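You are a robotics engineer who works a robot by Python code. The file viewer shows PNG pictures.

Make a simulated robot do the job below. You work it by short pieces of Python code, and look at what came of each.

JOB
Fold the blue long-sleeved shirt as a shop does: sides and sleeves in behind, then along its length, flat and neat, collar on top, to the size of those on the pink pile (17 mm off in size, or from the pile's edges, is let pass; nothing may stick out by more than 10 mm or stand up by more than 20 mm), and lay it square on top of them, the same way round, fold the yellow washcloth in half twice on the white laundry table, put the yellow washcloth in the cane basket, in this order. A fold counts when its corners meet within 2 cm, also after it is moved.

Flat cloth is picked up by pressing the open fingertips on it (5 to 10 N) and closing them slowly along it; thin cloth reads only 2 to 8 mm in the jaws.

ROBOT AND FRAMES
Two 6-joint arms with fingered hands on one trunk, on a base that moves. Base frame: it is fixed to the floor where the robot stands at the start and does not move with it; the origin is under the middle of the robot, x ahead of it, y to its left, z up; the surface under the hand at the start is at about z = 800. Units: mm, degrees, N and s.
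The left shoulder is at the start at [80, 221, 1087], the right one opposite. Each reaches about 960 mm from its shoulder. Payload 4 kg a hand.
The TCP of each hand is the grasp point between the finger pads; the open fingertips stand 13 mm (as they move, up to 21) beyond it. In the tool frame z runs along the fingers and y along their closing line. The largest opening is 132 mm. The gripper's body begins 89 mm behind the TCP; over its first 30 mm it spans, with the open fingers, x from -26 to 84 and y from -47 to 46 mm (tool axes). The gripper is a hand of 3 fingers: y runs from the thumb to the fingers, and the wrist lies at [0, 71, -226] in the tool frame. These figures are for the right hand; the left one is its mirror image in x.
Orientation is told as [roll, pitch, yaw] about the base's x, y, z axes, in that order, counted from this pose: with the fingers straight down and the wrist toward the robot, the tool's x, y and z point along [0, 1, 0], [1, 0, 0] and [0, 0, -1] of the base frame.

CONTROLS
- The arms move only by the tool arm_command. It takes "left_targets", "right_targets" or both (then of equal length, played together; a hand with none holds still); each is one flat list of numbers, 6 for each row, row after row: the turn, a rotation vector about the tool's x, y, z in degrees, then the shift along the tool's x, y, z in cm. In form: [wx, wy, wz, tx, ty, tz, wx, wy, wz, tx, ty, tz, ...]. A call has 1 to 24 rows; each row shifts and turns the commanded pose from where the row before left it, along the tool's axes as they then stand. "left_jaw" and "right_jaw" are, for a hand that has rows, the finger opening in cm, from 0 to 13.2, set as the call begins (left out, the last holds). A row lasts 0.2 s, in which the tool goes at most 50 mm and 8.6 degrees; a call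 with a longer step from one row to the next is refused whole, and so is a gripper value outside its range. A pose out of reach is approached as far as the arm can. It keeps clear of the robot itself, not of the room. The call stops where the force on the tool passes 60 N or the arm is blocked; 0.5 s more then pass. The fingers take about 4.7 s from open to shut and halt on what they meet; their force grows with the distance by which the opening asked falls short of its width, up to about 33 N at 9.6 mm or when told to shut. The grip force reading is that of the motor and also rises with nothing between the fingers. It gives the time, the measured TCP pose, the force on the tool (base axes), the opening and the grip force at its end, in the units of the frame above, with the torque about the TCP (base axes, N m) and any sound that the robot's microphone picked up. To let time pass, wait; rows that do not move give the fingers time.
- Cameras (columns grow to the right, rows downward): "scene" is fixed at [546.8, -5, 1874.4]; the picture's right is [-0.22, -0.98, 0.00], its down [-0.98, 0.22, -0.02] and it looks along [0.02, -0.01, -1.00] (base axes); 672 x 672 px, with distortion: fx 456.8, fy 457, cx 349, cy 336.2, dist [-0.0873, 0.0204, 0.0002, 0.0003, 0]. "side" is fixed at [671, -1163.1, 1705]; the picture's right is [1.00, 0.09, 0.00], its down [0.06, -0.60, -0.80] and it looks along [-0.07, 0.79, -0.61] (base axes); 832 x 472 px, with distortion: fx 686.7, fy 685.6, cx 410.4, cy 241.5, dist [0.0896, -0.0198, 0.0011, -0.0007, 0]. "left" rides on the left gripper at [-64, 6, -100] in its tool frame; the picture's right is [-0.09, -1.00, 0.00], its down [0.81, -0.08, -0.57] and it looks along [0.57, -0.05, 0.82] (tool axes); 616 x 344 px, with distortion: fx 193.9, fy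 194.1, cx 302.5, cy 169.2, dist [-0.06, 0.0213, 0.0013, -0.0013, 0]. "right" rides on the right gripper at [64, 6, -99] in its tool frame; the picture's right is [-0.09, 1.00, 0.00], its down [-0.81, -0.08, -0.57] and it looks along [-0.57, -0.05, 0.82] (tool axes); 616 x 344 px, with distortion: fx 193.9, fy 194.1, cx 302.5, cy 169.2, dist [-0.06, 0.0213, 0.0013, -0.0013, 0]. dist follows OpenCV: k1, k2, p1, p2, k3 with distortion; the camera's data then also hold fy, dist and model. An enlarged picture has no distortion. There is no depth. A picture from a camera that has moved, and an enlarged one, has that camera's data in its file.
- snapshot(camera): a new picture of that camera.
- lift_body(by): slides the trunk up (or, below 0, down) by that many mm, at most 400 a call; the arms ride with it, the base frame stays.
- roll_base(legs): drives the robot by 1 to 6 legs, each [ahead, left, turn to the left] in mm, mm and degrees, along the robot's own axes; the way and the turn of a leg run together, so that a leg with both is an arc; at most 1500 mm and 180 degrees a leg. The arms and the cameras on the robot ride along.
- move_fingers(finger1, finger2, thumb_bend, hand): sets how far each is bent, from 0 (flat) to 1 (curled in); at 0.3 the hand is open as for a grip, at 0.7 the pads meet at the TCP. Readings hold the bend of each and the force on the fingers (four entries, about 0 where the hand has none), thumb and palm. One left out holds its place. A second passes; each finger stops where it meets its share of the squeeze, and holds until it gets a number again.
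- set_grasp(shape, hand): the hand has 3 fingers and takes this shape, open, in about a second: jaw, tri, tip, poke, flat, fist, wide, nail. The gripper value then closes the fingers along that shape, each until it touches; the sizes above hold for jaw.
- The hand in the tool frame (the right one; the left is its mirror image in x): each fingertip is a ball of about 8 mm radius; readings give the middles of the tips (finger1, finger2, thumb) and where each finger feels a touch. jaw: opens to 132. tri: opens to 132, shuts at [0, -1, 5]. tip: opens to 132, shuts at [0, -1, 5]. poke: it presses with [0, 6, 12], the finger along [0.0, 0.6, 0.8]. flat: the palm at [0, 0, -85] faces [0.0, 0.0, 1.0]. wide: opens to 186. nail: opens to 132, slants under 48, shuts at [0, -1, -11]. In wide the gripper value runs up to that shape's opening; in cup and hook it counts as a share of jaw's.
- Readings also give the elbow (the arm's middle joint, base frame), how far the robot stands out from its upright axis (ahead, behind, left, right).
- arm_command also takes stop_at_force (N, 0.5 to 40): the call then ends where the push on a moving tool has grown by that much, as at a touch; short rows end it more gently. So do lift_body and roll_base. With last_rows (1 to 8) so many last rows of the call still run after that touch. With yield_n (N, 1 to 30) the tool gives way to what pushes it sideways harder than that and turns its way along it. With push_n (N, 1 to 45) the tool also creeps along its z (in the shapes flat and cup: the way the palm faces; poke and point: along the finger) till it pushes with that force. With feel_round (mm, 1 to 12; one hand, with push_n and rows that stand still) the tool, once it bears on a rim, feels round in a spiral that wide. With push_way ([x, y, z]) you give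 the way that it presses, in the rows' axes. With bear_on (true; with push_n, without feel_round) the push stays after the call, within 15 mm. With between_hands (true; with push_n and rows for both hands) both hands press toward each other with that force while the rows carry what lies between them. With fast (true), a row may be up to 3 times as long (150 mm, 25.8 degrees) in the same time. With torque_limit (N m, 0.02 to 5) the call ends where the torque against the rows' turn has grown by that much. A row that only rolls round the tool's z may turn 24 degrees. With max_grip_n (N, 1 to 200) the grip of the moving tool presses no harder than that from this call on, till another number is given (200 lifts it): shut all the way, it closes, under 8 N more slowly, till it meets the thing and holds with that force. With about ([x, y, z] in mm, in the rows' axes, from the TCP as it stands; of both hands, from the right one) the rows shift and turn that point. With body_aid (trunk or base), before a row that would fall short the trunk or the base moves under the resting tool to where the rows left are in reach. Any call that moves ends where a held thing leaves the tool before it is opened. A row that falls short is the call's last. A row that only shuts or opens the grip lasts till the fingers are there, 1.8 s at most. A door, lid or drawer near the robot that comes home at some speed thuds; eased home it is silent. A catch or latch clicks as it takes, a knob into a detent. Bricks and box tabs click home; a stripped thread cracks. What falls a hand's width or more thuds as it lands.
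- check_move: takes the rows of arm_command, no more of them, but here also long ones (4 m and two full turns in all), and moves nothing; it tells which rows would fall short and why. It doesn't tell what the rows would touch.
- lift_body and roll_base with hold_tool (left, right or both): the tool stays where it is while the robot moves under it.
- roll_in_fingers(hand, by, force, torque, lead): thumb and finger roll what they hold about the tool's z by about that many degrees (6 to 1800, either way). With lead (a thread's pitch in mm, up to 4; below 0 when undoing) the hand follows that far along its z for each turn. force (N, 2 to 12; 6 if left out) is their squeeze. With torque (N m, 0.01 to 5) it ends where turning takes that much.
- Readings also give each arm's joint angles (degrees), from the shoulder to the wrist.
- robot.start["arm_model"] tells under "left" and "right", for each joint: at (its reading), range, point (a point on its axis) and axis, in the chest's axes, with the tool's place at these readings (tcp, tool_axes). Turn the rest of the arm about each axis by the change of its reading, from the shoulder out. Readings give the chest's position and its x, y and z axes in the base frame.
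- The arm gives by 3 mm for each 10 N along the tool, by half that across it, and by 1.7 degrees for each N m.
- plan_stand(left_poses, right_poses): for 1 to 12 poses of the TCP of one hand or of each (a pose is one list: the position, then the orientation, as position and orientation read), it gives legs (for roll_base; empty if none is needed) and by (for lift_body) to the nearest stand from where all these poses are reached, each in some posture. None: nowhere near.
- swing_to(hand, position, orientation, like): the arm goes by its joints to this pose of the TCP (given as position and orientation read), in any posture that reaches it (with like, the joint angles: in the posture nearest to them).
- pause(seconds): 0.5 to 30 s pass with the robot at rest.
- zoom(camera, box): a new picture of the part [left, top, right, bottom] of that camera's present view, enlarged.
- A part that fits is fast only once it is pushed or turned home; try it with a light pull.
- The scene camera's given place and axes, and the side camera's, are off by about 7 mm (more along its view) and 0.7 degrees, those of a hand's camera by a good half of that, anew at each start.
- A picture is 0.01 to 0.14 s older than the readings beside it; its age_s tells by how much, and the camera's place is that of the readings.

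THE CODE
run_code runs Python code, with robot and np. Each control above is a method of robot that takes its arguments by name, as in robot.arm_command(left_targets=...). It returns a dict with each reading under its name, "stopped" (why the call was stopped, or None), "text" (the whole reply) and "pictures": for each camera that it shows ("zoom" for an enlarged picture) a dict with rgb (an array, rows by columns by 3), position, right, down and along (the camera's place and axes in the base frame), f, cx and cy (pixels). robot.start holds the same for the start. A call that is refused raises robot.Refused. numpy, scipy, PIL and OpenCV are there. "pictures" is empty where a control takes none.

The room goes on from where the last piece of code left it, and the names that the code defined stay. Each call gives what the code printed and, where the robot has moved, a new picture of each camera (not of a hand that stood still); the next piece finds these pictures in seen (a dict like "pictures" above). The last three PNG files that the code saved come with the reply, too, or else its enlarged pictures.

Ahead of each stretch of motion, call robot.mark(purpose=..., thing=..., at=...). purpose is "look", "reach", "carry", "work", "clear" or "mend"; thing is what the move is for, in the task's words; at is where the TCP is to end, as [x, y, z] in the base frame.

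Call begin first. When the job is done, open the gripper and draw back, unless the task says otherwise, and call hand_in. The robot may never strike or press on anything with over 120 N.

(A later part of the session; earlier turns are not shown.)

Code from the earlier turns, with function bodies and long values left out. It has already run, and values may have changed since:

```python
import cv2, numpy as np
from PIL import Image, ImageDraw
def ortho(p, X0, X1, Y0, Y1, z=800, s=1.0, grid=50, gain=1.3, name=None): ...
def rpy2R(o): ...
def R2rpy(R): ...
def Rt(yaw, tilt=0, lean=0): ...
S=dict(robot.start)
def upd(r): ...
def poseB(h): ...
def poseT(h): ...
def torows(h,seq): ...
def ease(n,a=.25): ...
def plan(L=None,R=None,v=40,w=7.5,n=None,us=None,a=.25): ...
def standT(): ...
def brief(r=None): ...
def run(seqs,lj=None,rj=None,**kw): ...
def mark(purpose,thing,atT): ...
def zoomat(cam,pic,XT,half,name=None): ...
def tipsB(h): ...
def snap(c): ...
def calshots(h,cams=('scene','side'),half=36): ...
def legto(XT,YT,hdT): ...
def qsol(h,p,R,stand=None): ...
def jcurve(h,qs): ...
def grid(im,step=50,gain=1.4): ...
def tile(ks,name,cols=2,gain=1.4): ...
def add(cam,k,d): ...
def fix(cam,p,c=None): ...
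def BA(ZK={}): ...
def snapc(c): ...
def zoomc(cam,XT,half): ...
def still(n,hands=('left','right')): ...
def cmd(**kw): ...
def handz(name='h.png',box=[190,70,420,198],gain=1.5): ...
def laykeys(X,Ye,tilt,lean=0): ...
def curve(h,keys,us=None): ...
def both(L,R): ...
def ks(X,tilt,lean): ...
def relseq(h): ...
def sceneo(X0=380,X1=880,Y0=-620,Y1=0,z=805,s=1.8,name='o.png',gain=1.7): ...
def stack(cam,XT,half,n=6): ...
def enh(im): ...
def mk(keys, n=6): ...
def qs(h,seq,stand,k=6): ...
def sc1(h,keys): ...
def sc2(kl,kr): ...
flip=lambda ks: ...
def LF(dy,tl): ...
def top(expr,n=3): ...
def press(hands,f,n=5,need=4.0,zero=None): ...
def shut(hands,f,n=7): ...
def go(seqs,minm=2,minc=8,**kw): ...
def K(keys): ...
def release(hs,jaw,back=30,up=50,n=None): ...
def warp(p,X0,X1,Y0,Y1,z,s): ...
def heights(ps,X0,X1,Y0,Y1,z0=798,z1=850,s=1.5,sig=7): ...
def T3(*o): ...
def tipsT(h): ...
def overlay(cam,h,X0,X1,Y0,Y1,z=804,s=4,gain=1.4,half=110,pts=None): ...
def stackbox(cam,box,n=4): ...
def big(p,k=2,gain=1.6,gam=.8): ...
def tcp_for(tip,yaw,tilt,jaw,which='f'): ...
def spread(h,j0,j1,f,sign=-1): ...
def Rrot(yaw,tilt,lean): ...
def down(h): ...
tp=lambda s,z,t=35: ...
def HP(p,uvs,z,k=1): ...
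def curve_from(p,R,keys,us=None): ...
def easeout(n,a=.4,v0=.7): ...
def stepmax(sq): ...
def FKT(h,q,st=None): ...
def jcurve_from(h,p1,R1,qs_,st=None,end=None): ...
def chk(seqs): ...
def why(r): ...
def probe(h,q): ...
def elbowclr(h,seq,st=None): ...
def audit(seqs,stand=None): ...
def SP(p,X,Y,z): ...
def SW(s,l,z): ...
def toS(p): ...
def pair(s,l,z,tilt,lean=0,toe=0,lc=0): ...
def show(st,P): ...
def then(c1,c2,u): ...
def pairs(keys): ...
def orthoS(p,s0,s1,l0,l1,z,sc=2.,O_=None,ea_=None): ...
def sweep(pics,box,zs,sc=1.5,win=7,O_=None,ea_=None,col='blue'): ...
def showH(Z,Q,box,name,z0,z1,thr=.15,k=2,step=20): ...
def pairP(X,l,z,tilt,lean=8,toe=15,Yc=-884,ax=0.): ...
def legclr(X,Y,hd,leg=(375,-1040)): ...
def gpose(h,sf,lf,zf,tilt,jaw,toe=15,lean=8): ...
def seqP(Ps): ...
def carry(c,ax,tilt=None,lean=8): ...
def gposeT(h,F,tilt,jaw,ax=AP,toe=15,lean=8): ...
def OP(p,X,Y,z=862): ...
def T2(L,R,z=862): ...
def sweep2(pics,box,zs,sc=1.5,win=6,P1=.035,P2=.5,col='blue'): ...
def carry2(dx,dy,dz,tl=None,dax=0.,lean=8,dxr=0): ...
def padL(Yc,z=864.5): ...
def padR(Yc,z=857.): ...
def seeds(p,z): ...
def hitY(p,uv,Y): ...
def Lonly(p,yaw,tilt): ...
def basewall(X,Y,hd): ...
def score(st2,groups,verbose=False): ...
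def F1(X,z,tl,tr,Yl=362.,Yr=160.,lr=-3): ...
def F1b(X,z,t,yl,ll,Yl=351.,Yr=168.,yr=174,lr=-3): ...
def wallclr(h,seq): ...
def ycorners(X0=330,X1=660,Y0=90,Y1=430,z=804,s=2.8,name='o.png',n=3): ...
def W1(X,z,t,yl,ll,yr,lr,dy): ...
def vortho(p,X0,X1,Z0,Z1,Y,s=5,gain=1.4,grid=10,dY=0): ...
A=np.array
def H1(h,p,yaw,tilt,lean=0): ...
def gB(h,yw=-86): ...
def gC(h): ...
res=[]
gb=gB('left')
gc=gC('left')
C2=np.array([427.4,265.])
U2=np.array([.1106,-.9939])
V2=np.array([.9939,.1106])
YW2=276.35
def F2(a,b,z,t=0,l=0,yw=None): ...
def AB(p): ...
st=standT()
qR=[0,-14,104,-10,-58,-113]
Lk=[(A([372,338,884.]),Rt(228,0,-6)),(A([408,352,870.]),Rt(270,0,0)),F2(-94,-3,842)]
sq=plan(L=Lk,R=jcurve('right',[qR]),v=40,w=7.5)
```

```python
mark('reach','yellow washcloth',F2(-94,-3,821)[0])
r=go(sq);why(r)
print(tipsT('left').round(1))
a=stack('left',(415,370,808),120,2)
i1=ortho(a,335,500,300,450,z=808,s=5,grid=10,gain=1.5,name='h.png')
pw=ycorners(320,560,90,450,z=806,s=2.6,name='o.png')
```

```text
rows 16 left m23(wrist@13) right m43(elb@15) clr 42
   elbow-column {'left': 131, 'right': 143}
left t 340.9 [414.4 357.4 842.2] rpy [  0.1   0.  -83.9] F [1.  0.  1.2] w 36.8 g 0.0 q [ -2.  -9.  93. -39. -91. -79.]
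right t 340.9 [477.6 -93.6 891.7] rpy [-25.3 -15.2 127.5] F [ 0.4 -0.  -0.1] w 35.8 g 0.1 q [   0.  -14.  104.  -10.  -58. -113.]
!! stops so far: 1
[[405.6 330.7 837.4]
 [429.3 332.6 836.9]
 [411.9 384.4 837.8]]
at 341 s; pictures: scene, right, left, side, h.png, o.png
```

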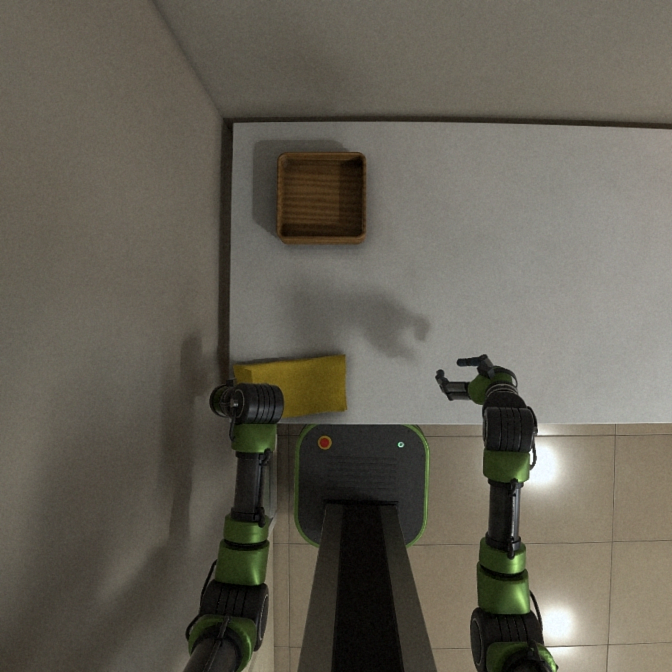

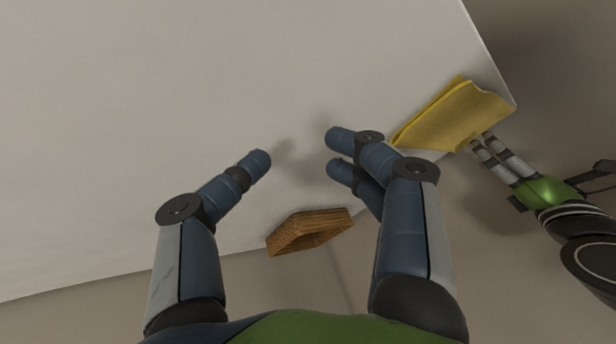

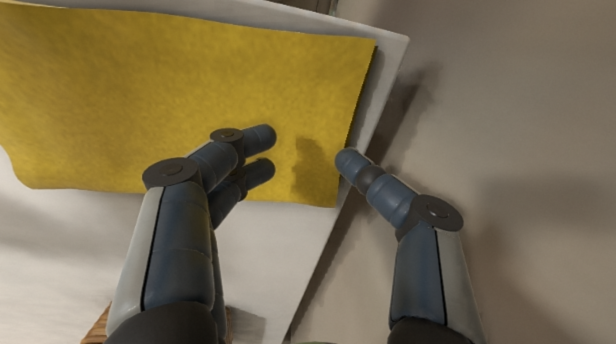

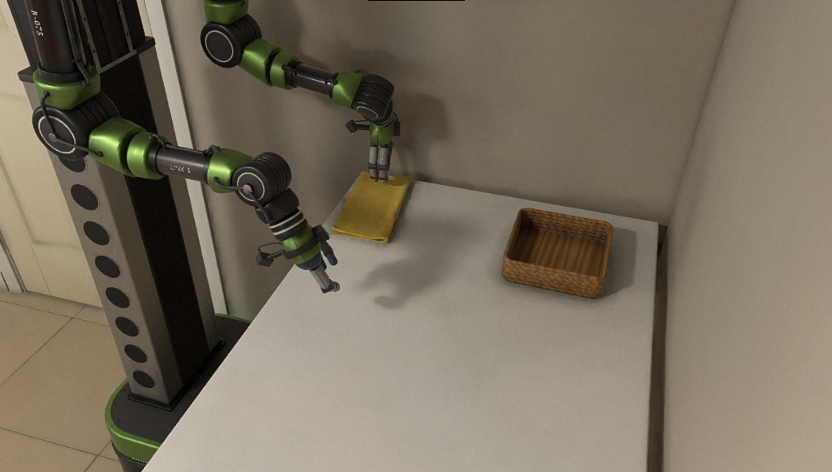

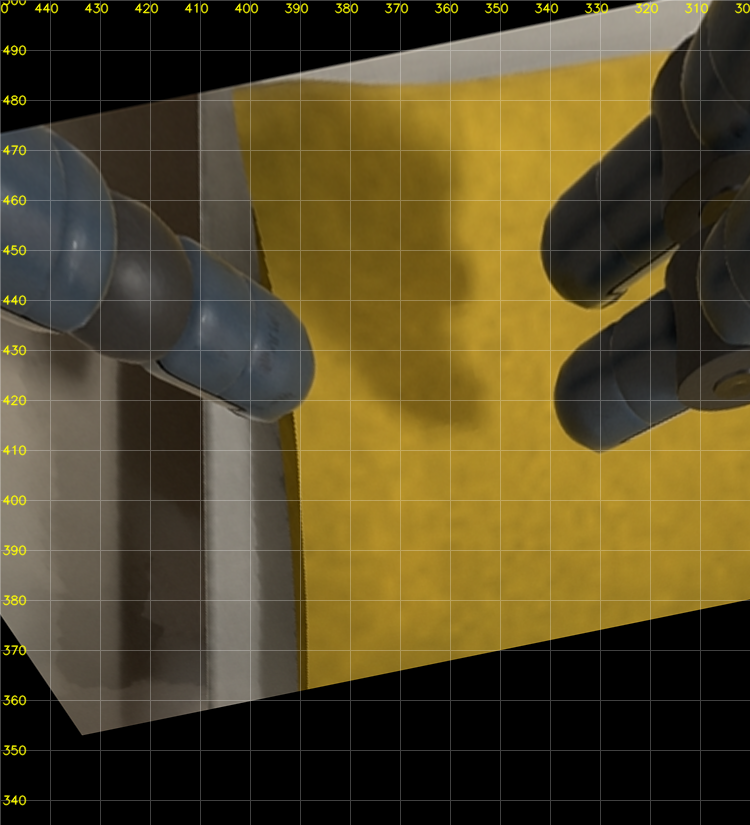

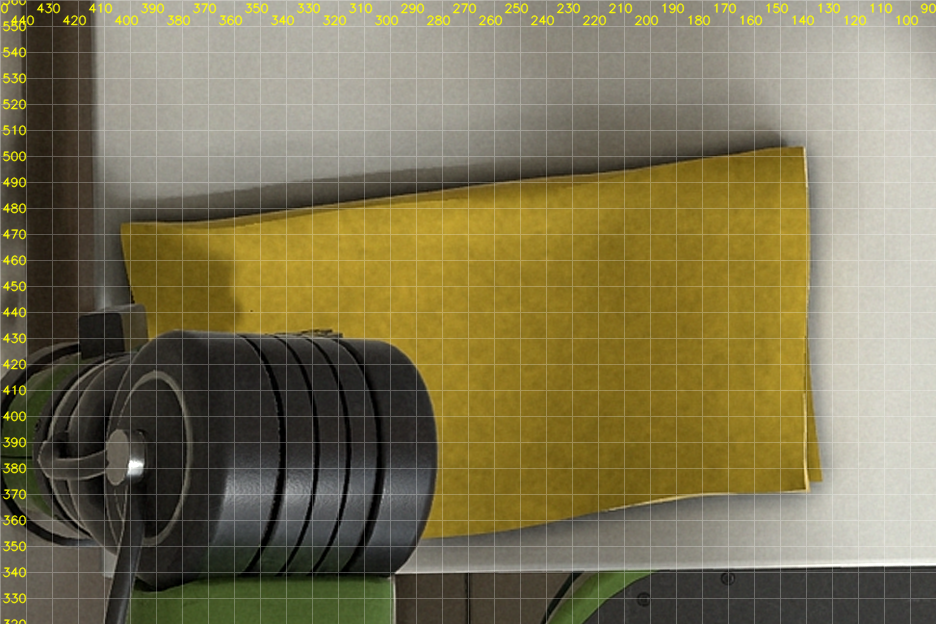

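```python
mark('reach','yellow washcloth',F2(-95.5,-3,821)[0])
sq=plan(L=[F2(-95.5,-3,822.5)],v=10)
r=go(sq);why(r)
press(['left'],8)
print(tipsT('left').round(1),S['left_finger forces'] if 'left_finger forces' in S else [k for k in S if k.startswith('left')])
```

```text
rows 2 left m25(wrist@0) clr 329
   elbow-column {'left': 168}
left t 341.7 [413.3 359.9 822.6] rpy [ -0.1   0.  -83.4] F [ 1.7 -0.1  2. ] w 36.8 g 0.1 q [ -2.  -8.  89. -39. -89. -77.]
right t 341.7 [477.8 -93.7 892.1] rpy [-25.3 -15.2 127.6] F [ 0.2 -0.3 -0.2] w 35.8 g 0.1 q [   0.  -14.  104.  -10.  -58. -113.]
!! stops so far: 1
left t 343.1 [413.6 359.4 819.7] rpy [  0.    0.  -83.4] F [1.2 0.5 7.1] w 35.8 g 0.0 q [ -2.  -8.  88. -39. -88. -77.]
right t 343.1 [477.7 -93.9 892.1] rpy [-25.3 -15.2 127.6] F [ 0.1 -0.3  0.1] w 35.8 g 0.0 q [   0.  -14.  104.  -10.  -58. -113.]
[[405.  332.7 814.9]
 [428.6 334.8 814.4]
 [410.7 386.4 815.3]] [0.0, 0.1, 0.0, 0.0, 0.1, 0.0]
at 343 s; pictures: scene, left, side
```

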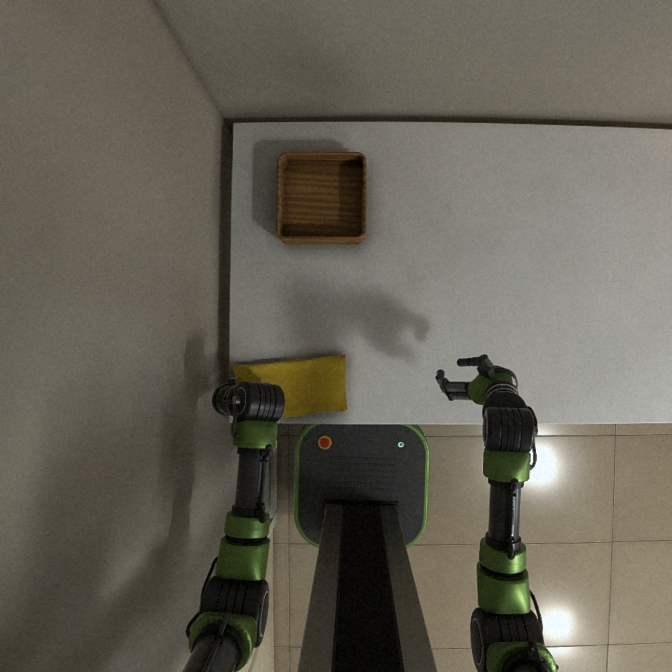

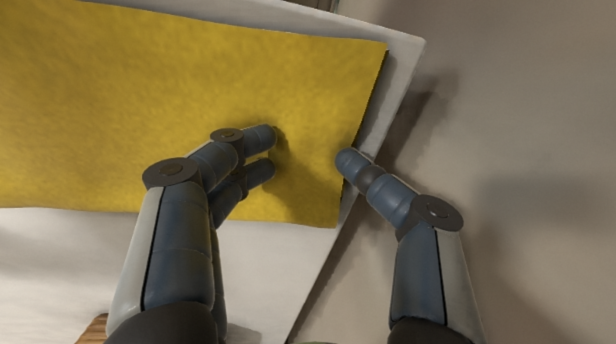

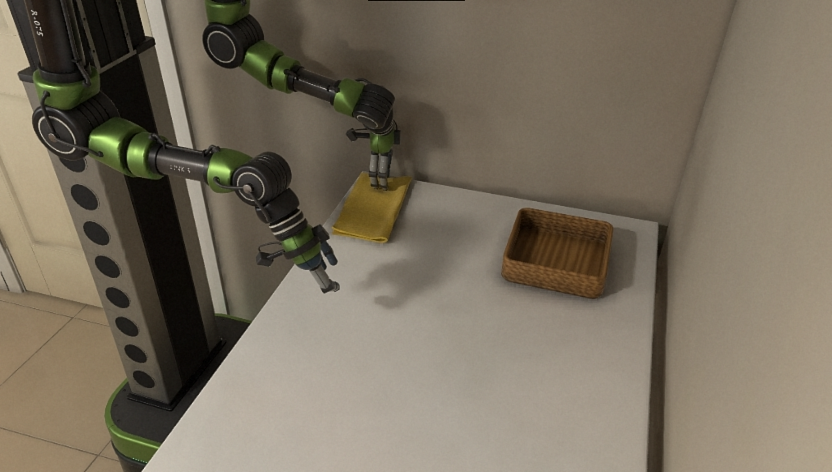

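```python
rows=[]
for d in [2,3,3,3,3,2,1,0,0]: rows+=[0,0,0,0,d/10,0]
r=cmd(left_targets=rows,left_jaw=0,push_n=8.5,max_grip_n=15);why(r)
print(tipsT('left').round(1),AB(poseT('left')[0]))
a=stack('left',(413,350,815),110,2);Image.fromarray(np.clip(a['rgb']*1.5,0,255).astype(np.uint8)).resize((1078,602),Image.LANCZOS).save('h.png')
ps=stack('side',(413,350,820),50,3)
Image.fromarray(np.clip(ps['rgb']*1.6,0,255).astype(np.uint8)).resize((1040,590),Image.LANCZOS).save('side.png')
```

```text
left t 345.5 [416.2 342.1 819.6] rpy [  0.    0.  -83.4] F [ 0.2 -0.4  8.2] w 1.9 g 14.6 q [ -5.  -8.  88. -39. -90. -74.]
right t 345.5 [477.5 -94.1 892.1] rpy [-25.3 -15.2 127.6] F [-0.  -0.4  0. ] w 35.8 g 0.0 q [   0.  -14.  104.  -10.  -58. -113.]
!! stops so far: 1
[[404.9 335.7 814.6]
 [428.4 338.7 814. ]
 [413.9 356.1 815.5]] [-77.8  -2.6]
at 346 s; pictures: scene, left, side, h.png, side.png
```

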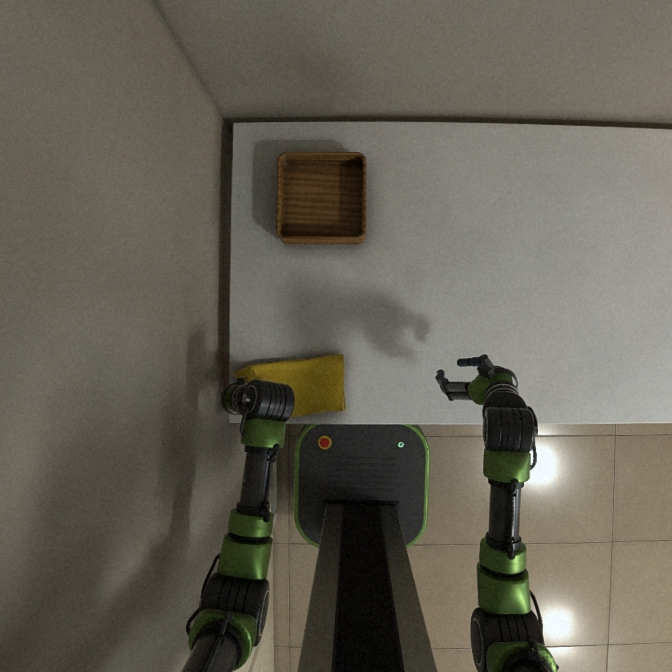

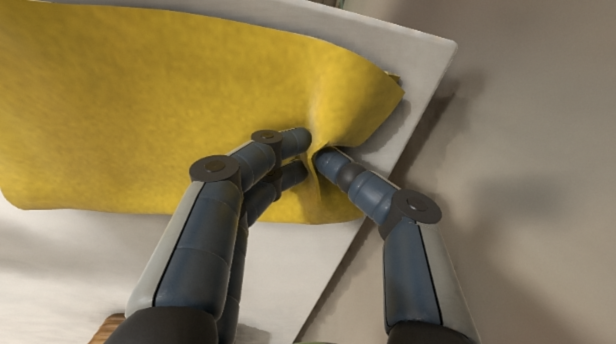

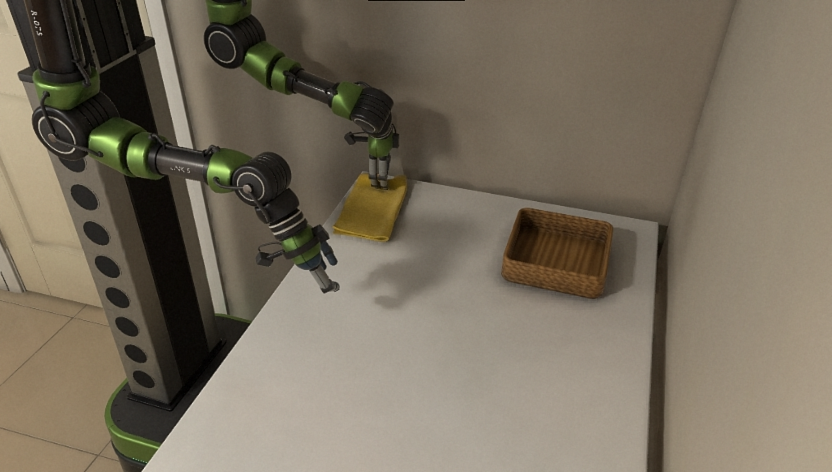

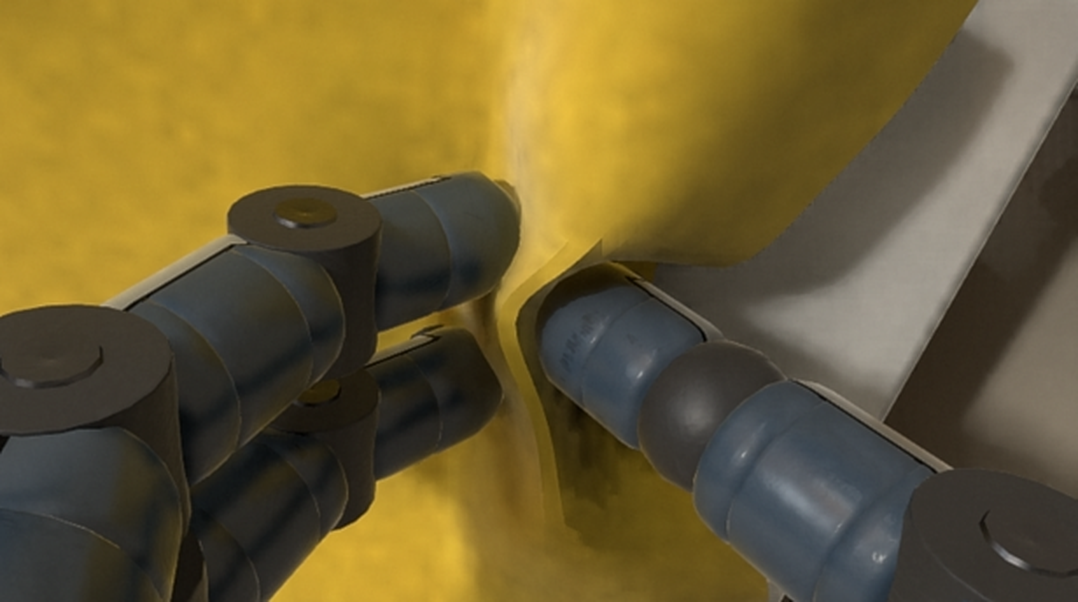

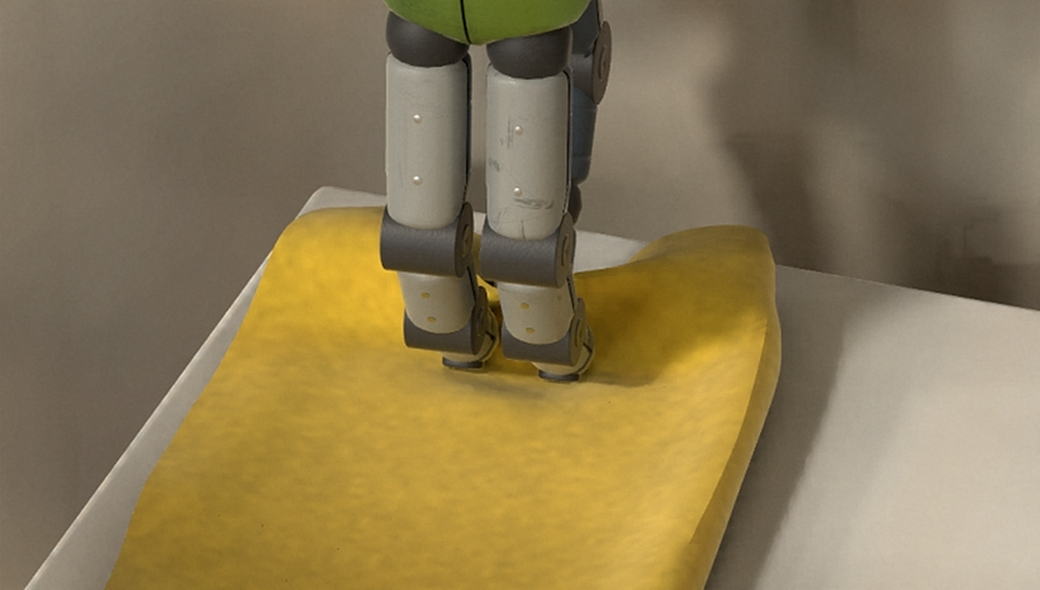

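```python
Lk=[F2(-74,-2.6,845,0,1),F2(-50,-2.6,870,-2,5),F2(-8,-2.6,881,-7,10),F2(30,-2.6,869,-14,13)]
sq=plan(L=Lk,v=14,w=5)
qs('left',sq['left'],st,3)
mark('work','yellow washcloth',F2(55,-2.6,846)[0])
r=go(sq);why(r)
def look2(z=806):
    pw=ycorners(320,560,90,450,z=z,s=2.6,name='o.png')
    ps=stack('side',(425,230,825),62,3)
    Image.fromarray(np.clip(ps['rgb']*1.5,0,255).astype(np.uint8)).resize((1040,590),Image.LANCZOS).save('side.png')
    a=snapc('left');Image.fromarray(np.clip(a['rgb']*1.3,0,255).astype(np.uint8)).resize((1232,688),Image.LANCZOS).save('h.png')
look2()
```

```text
[-5, -7, 88, -39, -90, -74]    [-6, -9, 93, -39, -93, -76]    [-14, -10, 98, -42, -98, -70]    [-24, -9, 97, -46, -104, -61]    [-32, -5, 90, -49, -108, -54]
rows 15 left m6(wrist@14) clr 149
   elbow-column {'left': 164}
left t 349.0 [426.7 235.1 866.5] rpy [ 12.6  13.9 -83.8] F [1.2 0.6 2.1] w 2.2 g 15.5 q [ -34.   -4.   88.  -50. -109.  -52.]
right t 349.0 [477.8 -94.  892.1] rpy [-25.3 -15.2 127.6] F [-0.  -0.4 -0.2] w 35.8 g 0.1 q [   0.  -14.  104.  -10.  -58. -113.]
!! stops so far: 1
at 349 s; pictures: scene, left, side, o.png, side.png, h.png
```

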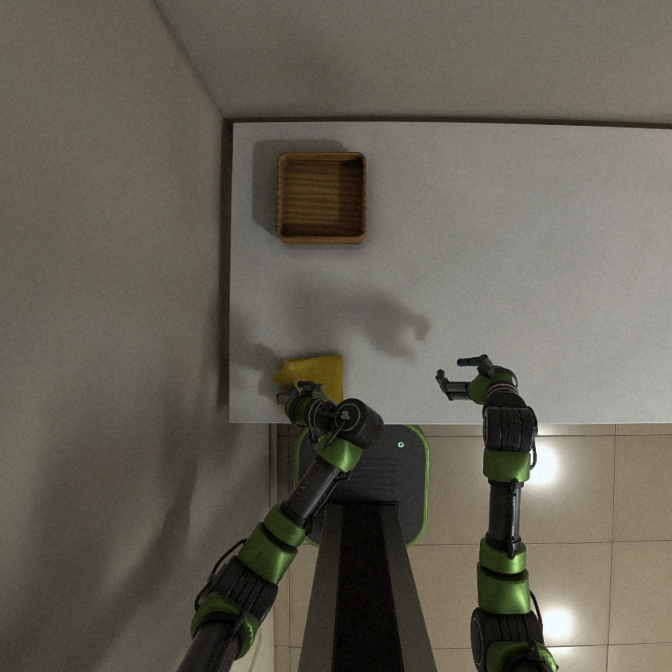

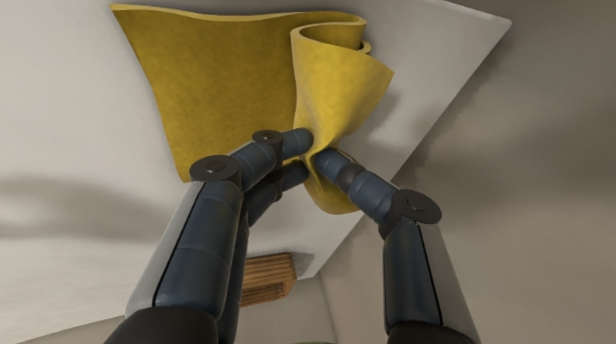

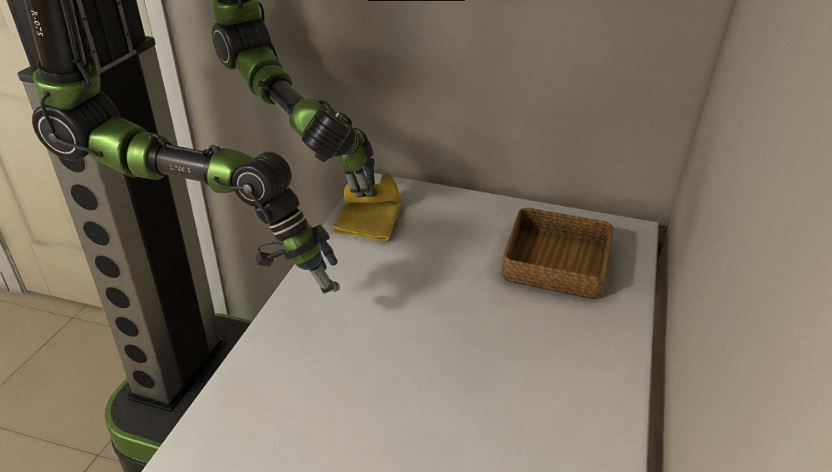

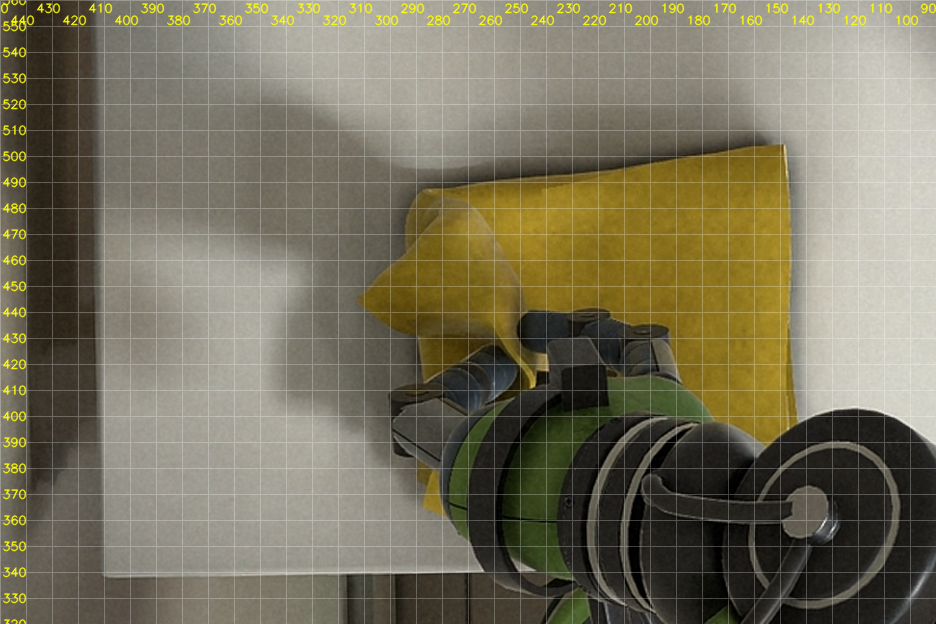

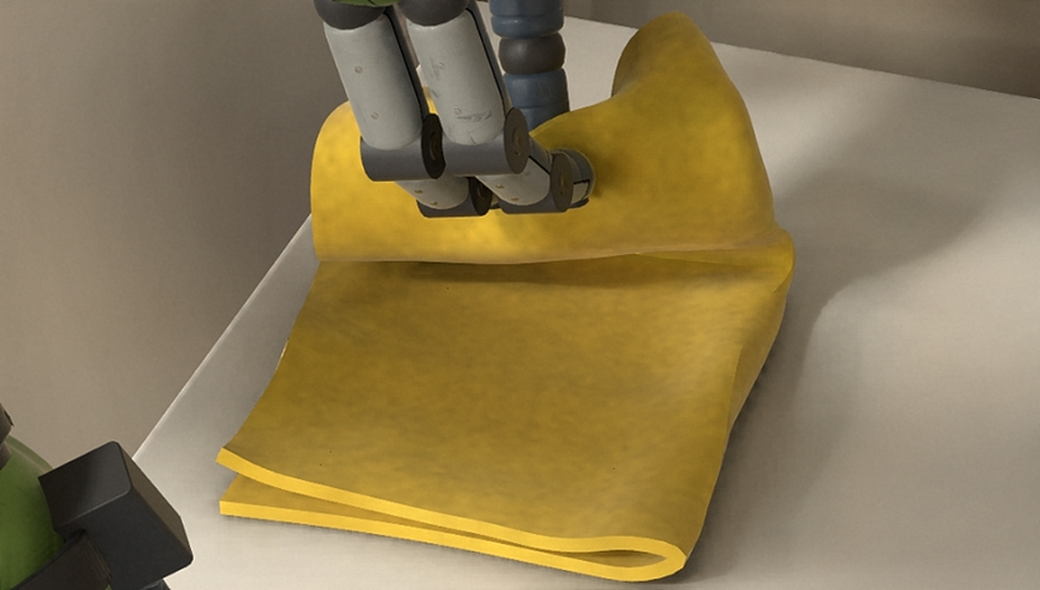

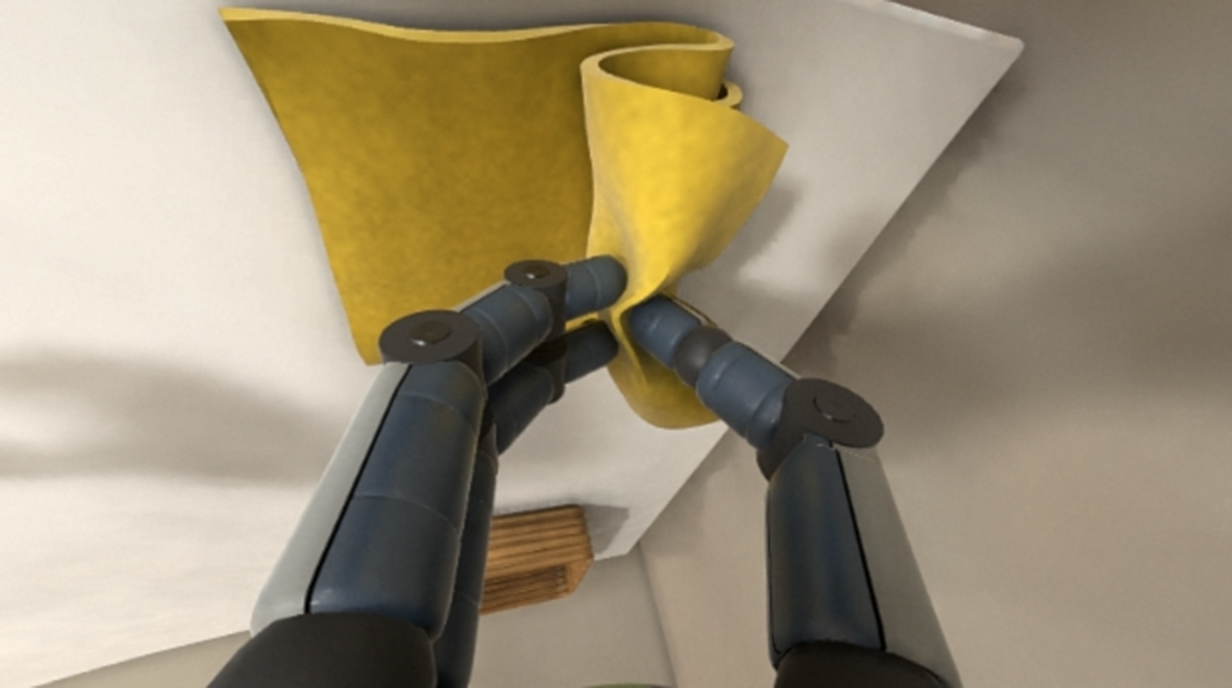

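```python
Lk=[F2(46,-2.6,860,-16,13),F2(57,-2.6,850,-17,12)]
sq=plan(L=Lk,v=10,w=5)
qs('left',sq['left'],st,1)
r=go(sq);why(r)
look2()
```

```text
[-34, -4, 86, -50, -109, -51]    [-36, -2, 84, -50, -110, -50]    [-37, -1, 81, -50, -111, -49]    [-38, 1, 79, -49, -111, -48]    [-38, 1, 77, -49, -111, -47]
rows 5 left m4(wrist@4) clr 119
   elbow-column {'left': 186}
left t 350.9 [431.3 208.3 850.1] rpy [ 12.3  16.9 -83.9] F [1.4 0.7 1.7] w 2.2 g 15.2 q [ -38.    1.   78.  -49. -111.  -47.]
right t 350.9 [477.7 -94.1 892. ] rpy [-25.3 -15.2 127.6] F [-0.1 -0.2  0. ] w 35.8 g 0.1 q [   0.  -14.  104.  -10.  -58. -113.]
!! stops so far: 1
at 351 s; pictures: scene, left, side, o.png, side.png, h.png
```

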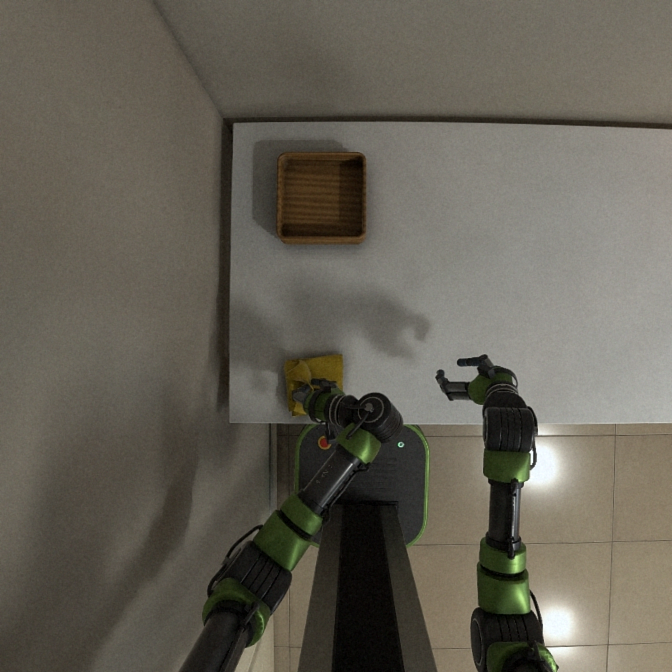

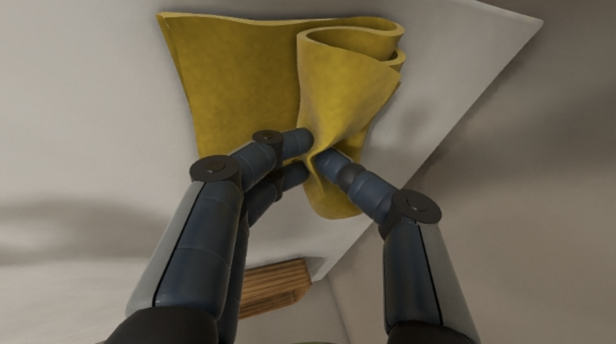

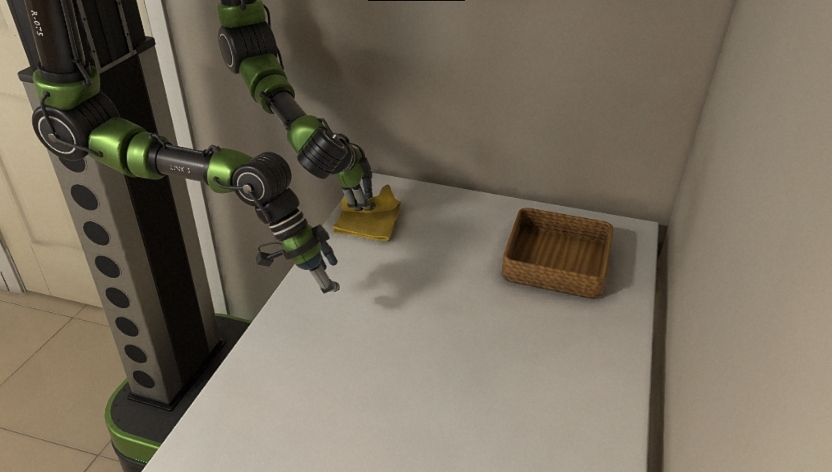

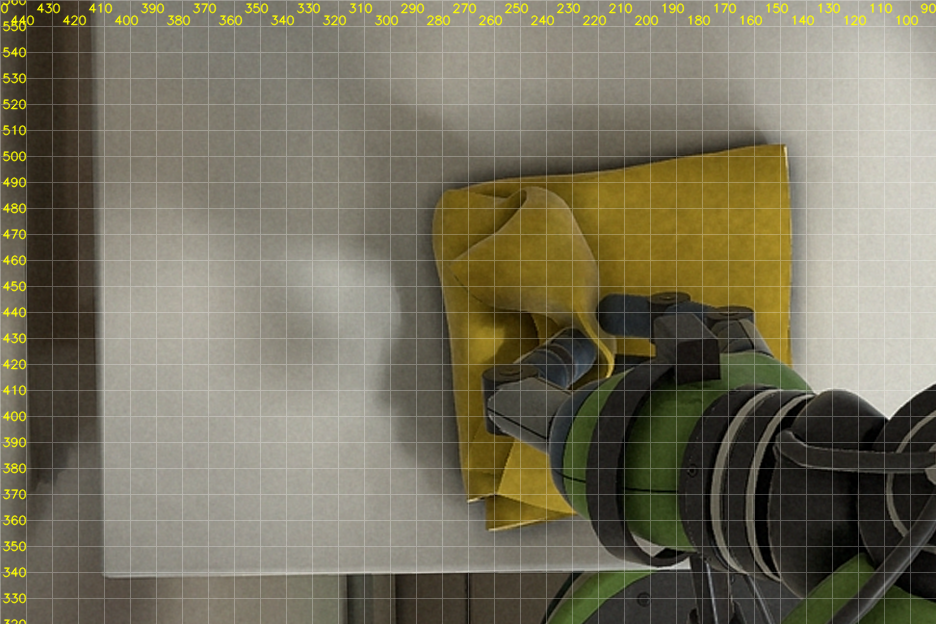

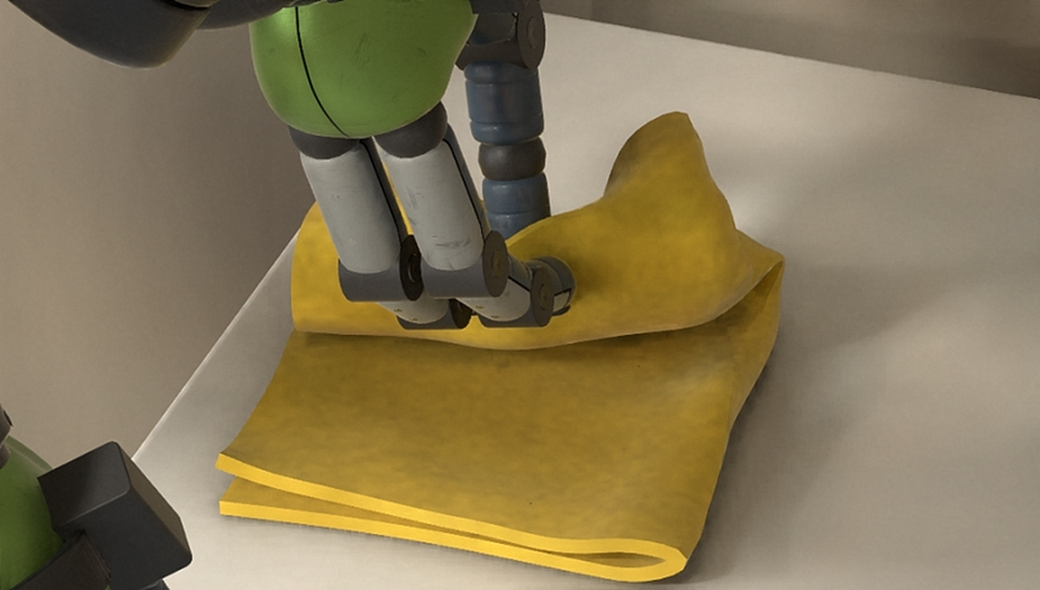

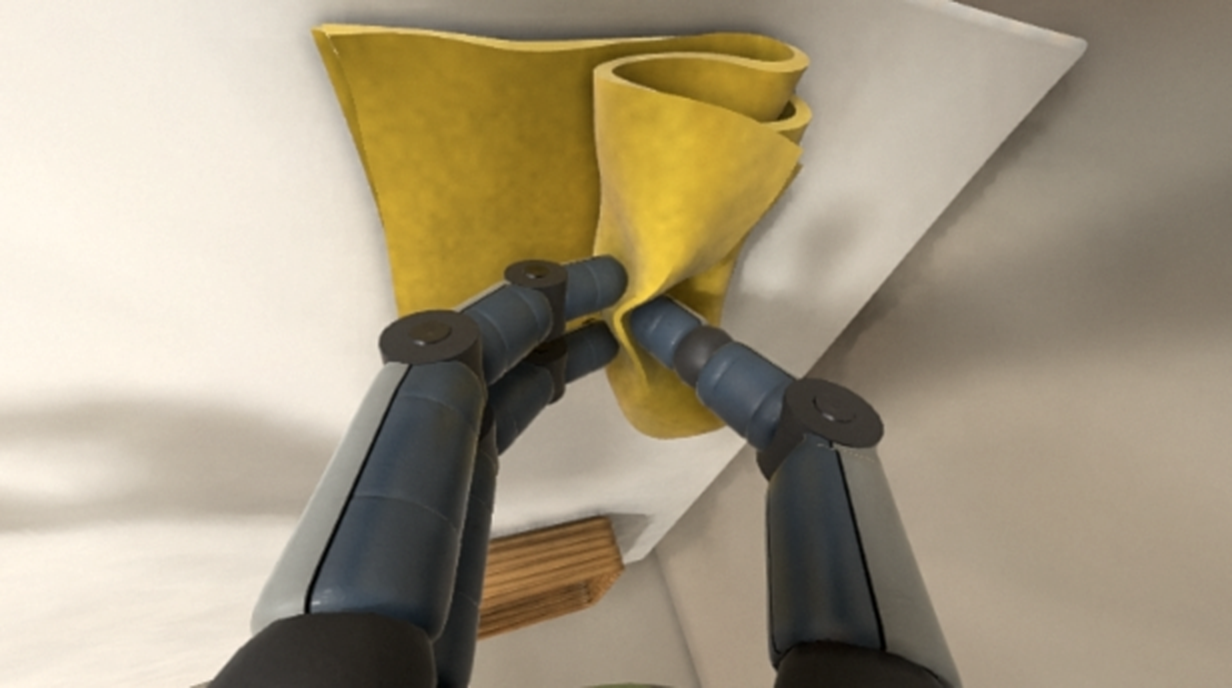

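```python
Lk=[F2(58,-2.6,843,-9,11),F2(72,-2.6,837,-3,9),F2(136,-2.6,836,0,7),F2(148,-2.6,872,4,10)]
us=[.28,.44,.82,1.]
cl=curve('left',Lk,us)
t=np.arange(1,23)/22.; t=np.interp(t,[0,.85,.9,.95,1],[0,.88,.945,.985,1])
sq={'left':cl(t)}
print([tuple(np.r_[AB(p)[0],p[2]].round()) for p,R in sq['left']])
qs('left',sq['left'],st,3)
mark('work','yellow washcloth',Lk[-1][0])
r=go({'left':sq['left'][:7]},lj=48);why(r)
a=snapc('left');Image.fromarray(np.clip(a['rgb']*1.3,0,255).astype(np.uint8)).resize((1232,688),Image.LANCZOS).save('h.png')
ps=stack('side',(425,230,825),62,3)
Image.fromarray(np.clip(ps['rgb']*1.5,0,255).astype(np.uint8)).resize((1040,590),Image.LANCZOS).save('side.png')
```

```text
[(np.float64(57.0), np.float64(849.0)), (np.float64(57.0), np.float64(848.0)), (np.float64(57.0), np.float64(847.0)), (np.float64(57.0), np.float64(846.0)), (np.float64(58.0), np.float64(844.0)), (np.float64(58.0), np.float64(843.0)), (np.float64(60.0), np.float64(841.0)), (np.float64(65.0), np.float64(839.0)), (np.float64(70.0), np.float64(837.0)), (np.float64(76.0), np.float64(837.0)), (np.float64(83.0), np.float64(837.0)), (np.float64(92.0), np.float64(836.0)), (np.float64(101.0), np.float64(836.0)), (np.float64(111.0), np.float64(836.0)), (np.float64(120.0), np.float64(836.0)), (np.float64(128.0), np.float64(836.0)), (np.float64(134.0), np.float64(836.0)), (np.float64(138.0), np.float64(837.0)), (np.float64(142.0), np.float64(845.0)), (np.float64(146.0), np.float64(859.0)), (np.float64(148.0), np.float64(868.0)), (np.float64(148.0), np.float64(872.0))]
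    [-37, 1, 79, -48, -110, -47]    [-36, -1, 81, -46, -108, -48]    [-34, -2, 83, -42, -105, -49]    [-33, -1, 83, -38, -104, -49]    [-35, 1, 81, -36, -105, -47]    [-37, 4, 78, -34, -105, -45]    [-38, 4, 80, -32, -106, -45]    [-39, 2, 87, -32, -108, -45]
rows 7 left m5(wrist@0) clr 123
   elbow-column {'left': 191}
left t 352.7 [431.2 205.9 841. ] rpy [ 10.1   7.7 -83.4] F [1.2 0.7 1.8] w 48.3 g 0.0 q [ -34.   -2.   83.  -42. -106.  -49.]
right t 352.7 [477.7 -94.  892. ] rpy [-25.3 -15.2 127.6] F [ 0.  -0.1 -0.1] w 35.8 g 0.1 q [   0.  -14.  104.  -10.  -58. -113.]
!! stops so far: 1
at 353 s; pictures: scene, left, side, h.png, side.png
```

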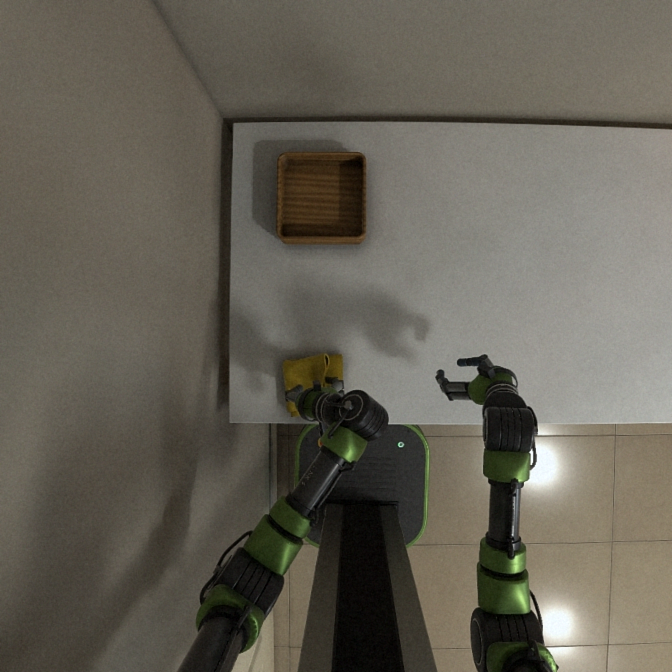

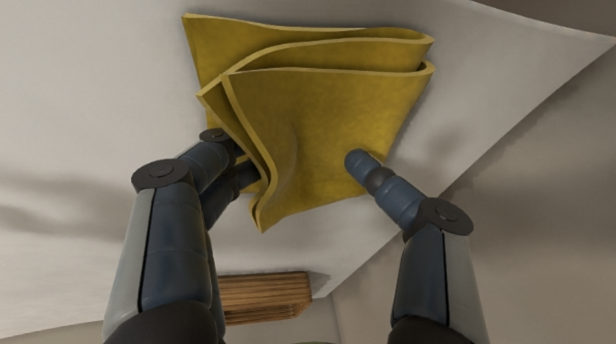

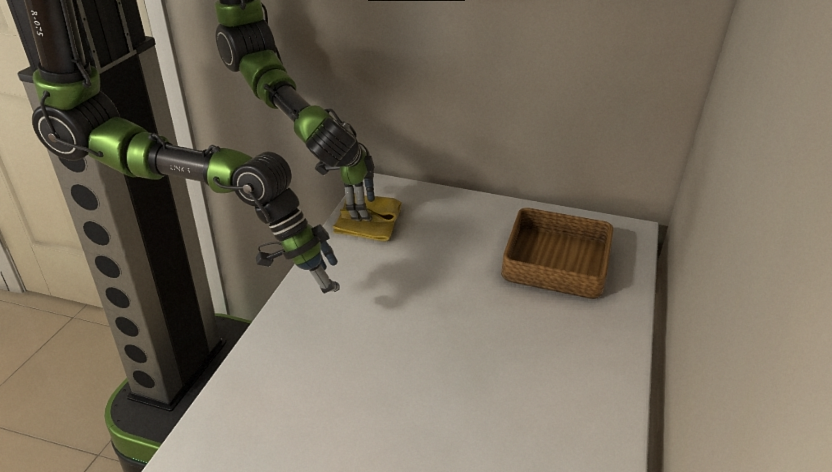

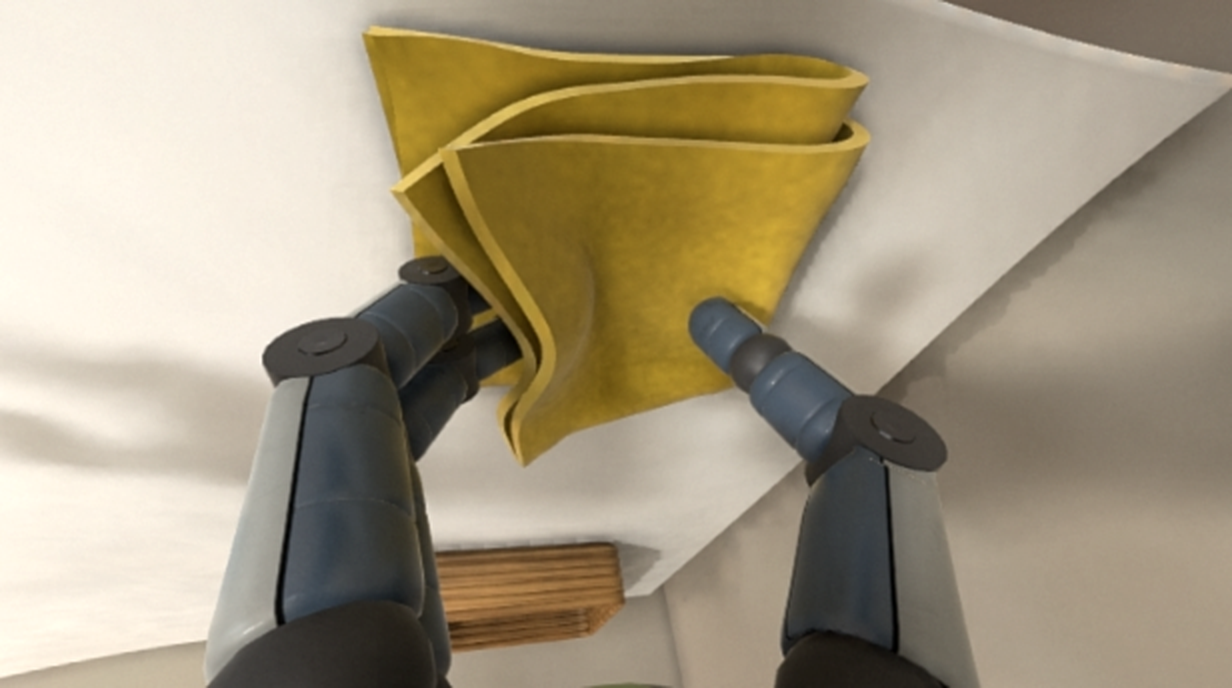

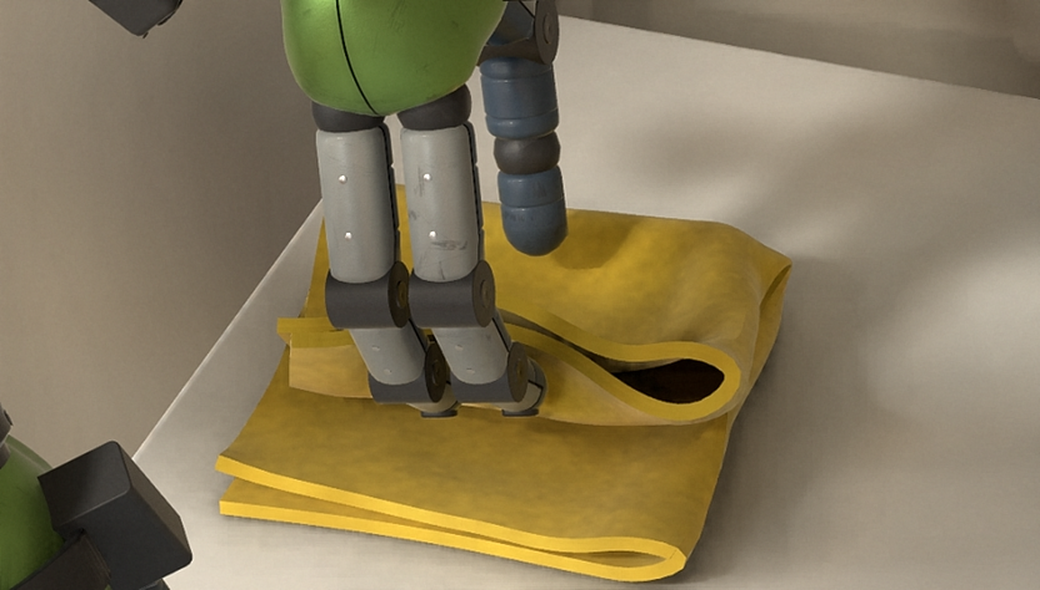

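```python
Lk=[F2(85,-2.6,839,-4,9),F2(118,-2.6,839,-2,8),F2(130,-2.6,875,4,10)]
sq=plan(L=Lk,v=11,w=5)
qs('left',sq['left'],st,3)
mark('clear','yellow washcloth',Lk[-1][0])
r=go(sq);why(r)
look2(812)
```

```text
[-34, -1, 82, -42, -106, -49]    [-34, 0, 82, -39, -105, -48]    [-37, 2, 79, -36, -106, -46]    [-37, 2, 82, -34, -106, -46]    [-37, 0, 89, -33, -107, -47]
rows 14 left m8(wrist@13) clr 109
   elbow-column {'left': 192}
left t 355.7 [438.7 135.4 874.9] rpy [ 10.1  -4.1 -83.7] F [1.2 0.4 1.3] w 48.3 g 0.2 q [ -37.   -1.   90.  -33. -108.  -48.]
right t 355.7 [477.7 -94.  892. ] rpy [-25.3 -15.2 127.6] F [ 0.2 -0.3 -0.1] w 35.8 g 0.0 q [   0.  -14.  104.  -10.  -58. -113.]
!! stops so far: 1
at 356 s; pictures: scene, left, side, o.png, side.png, h.png
```

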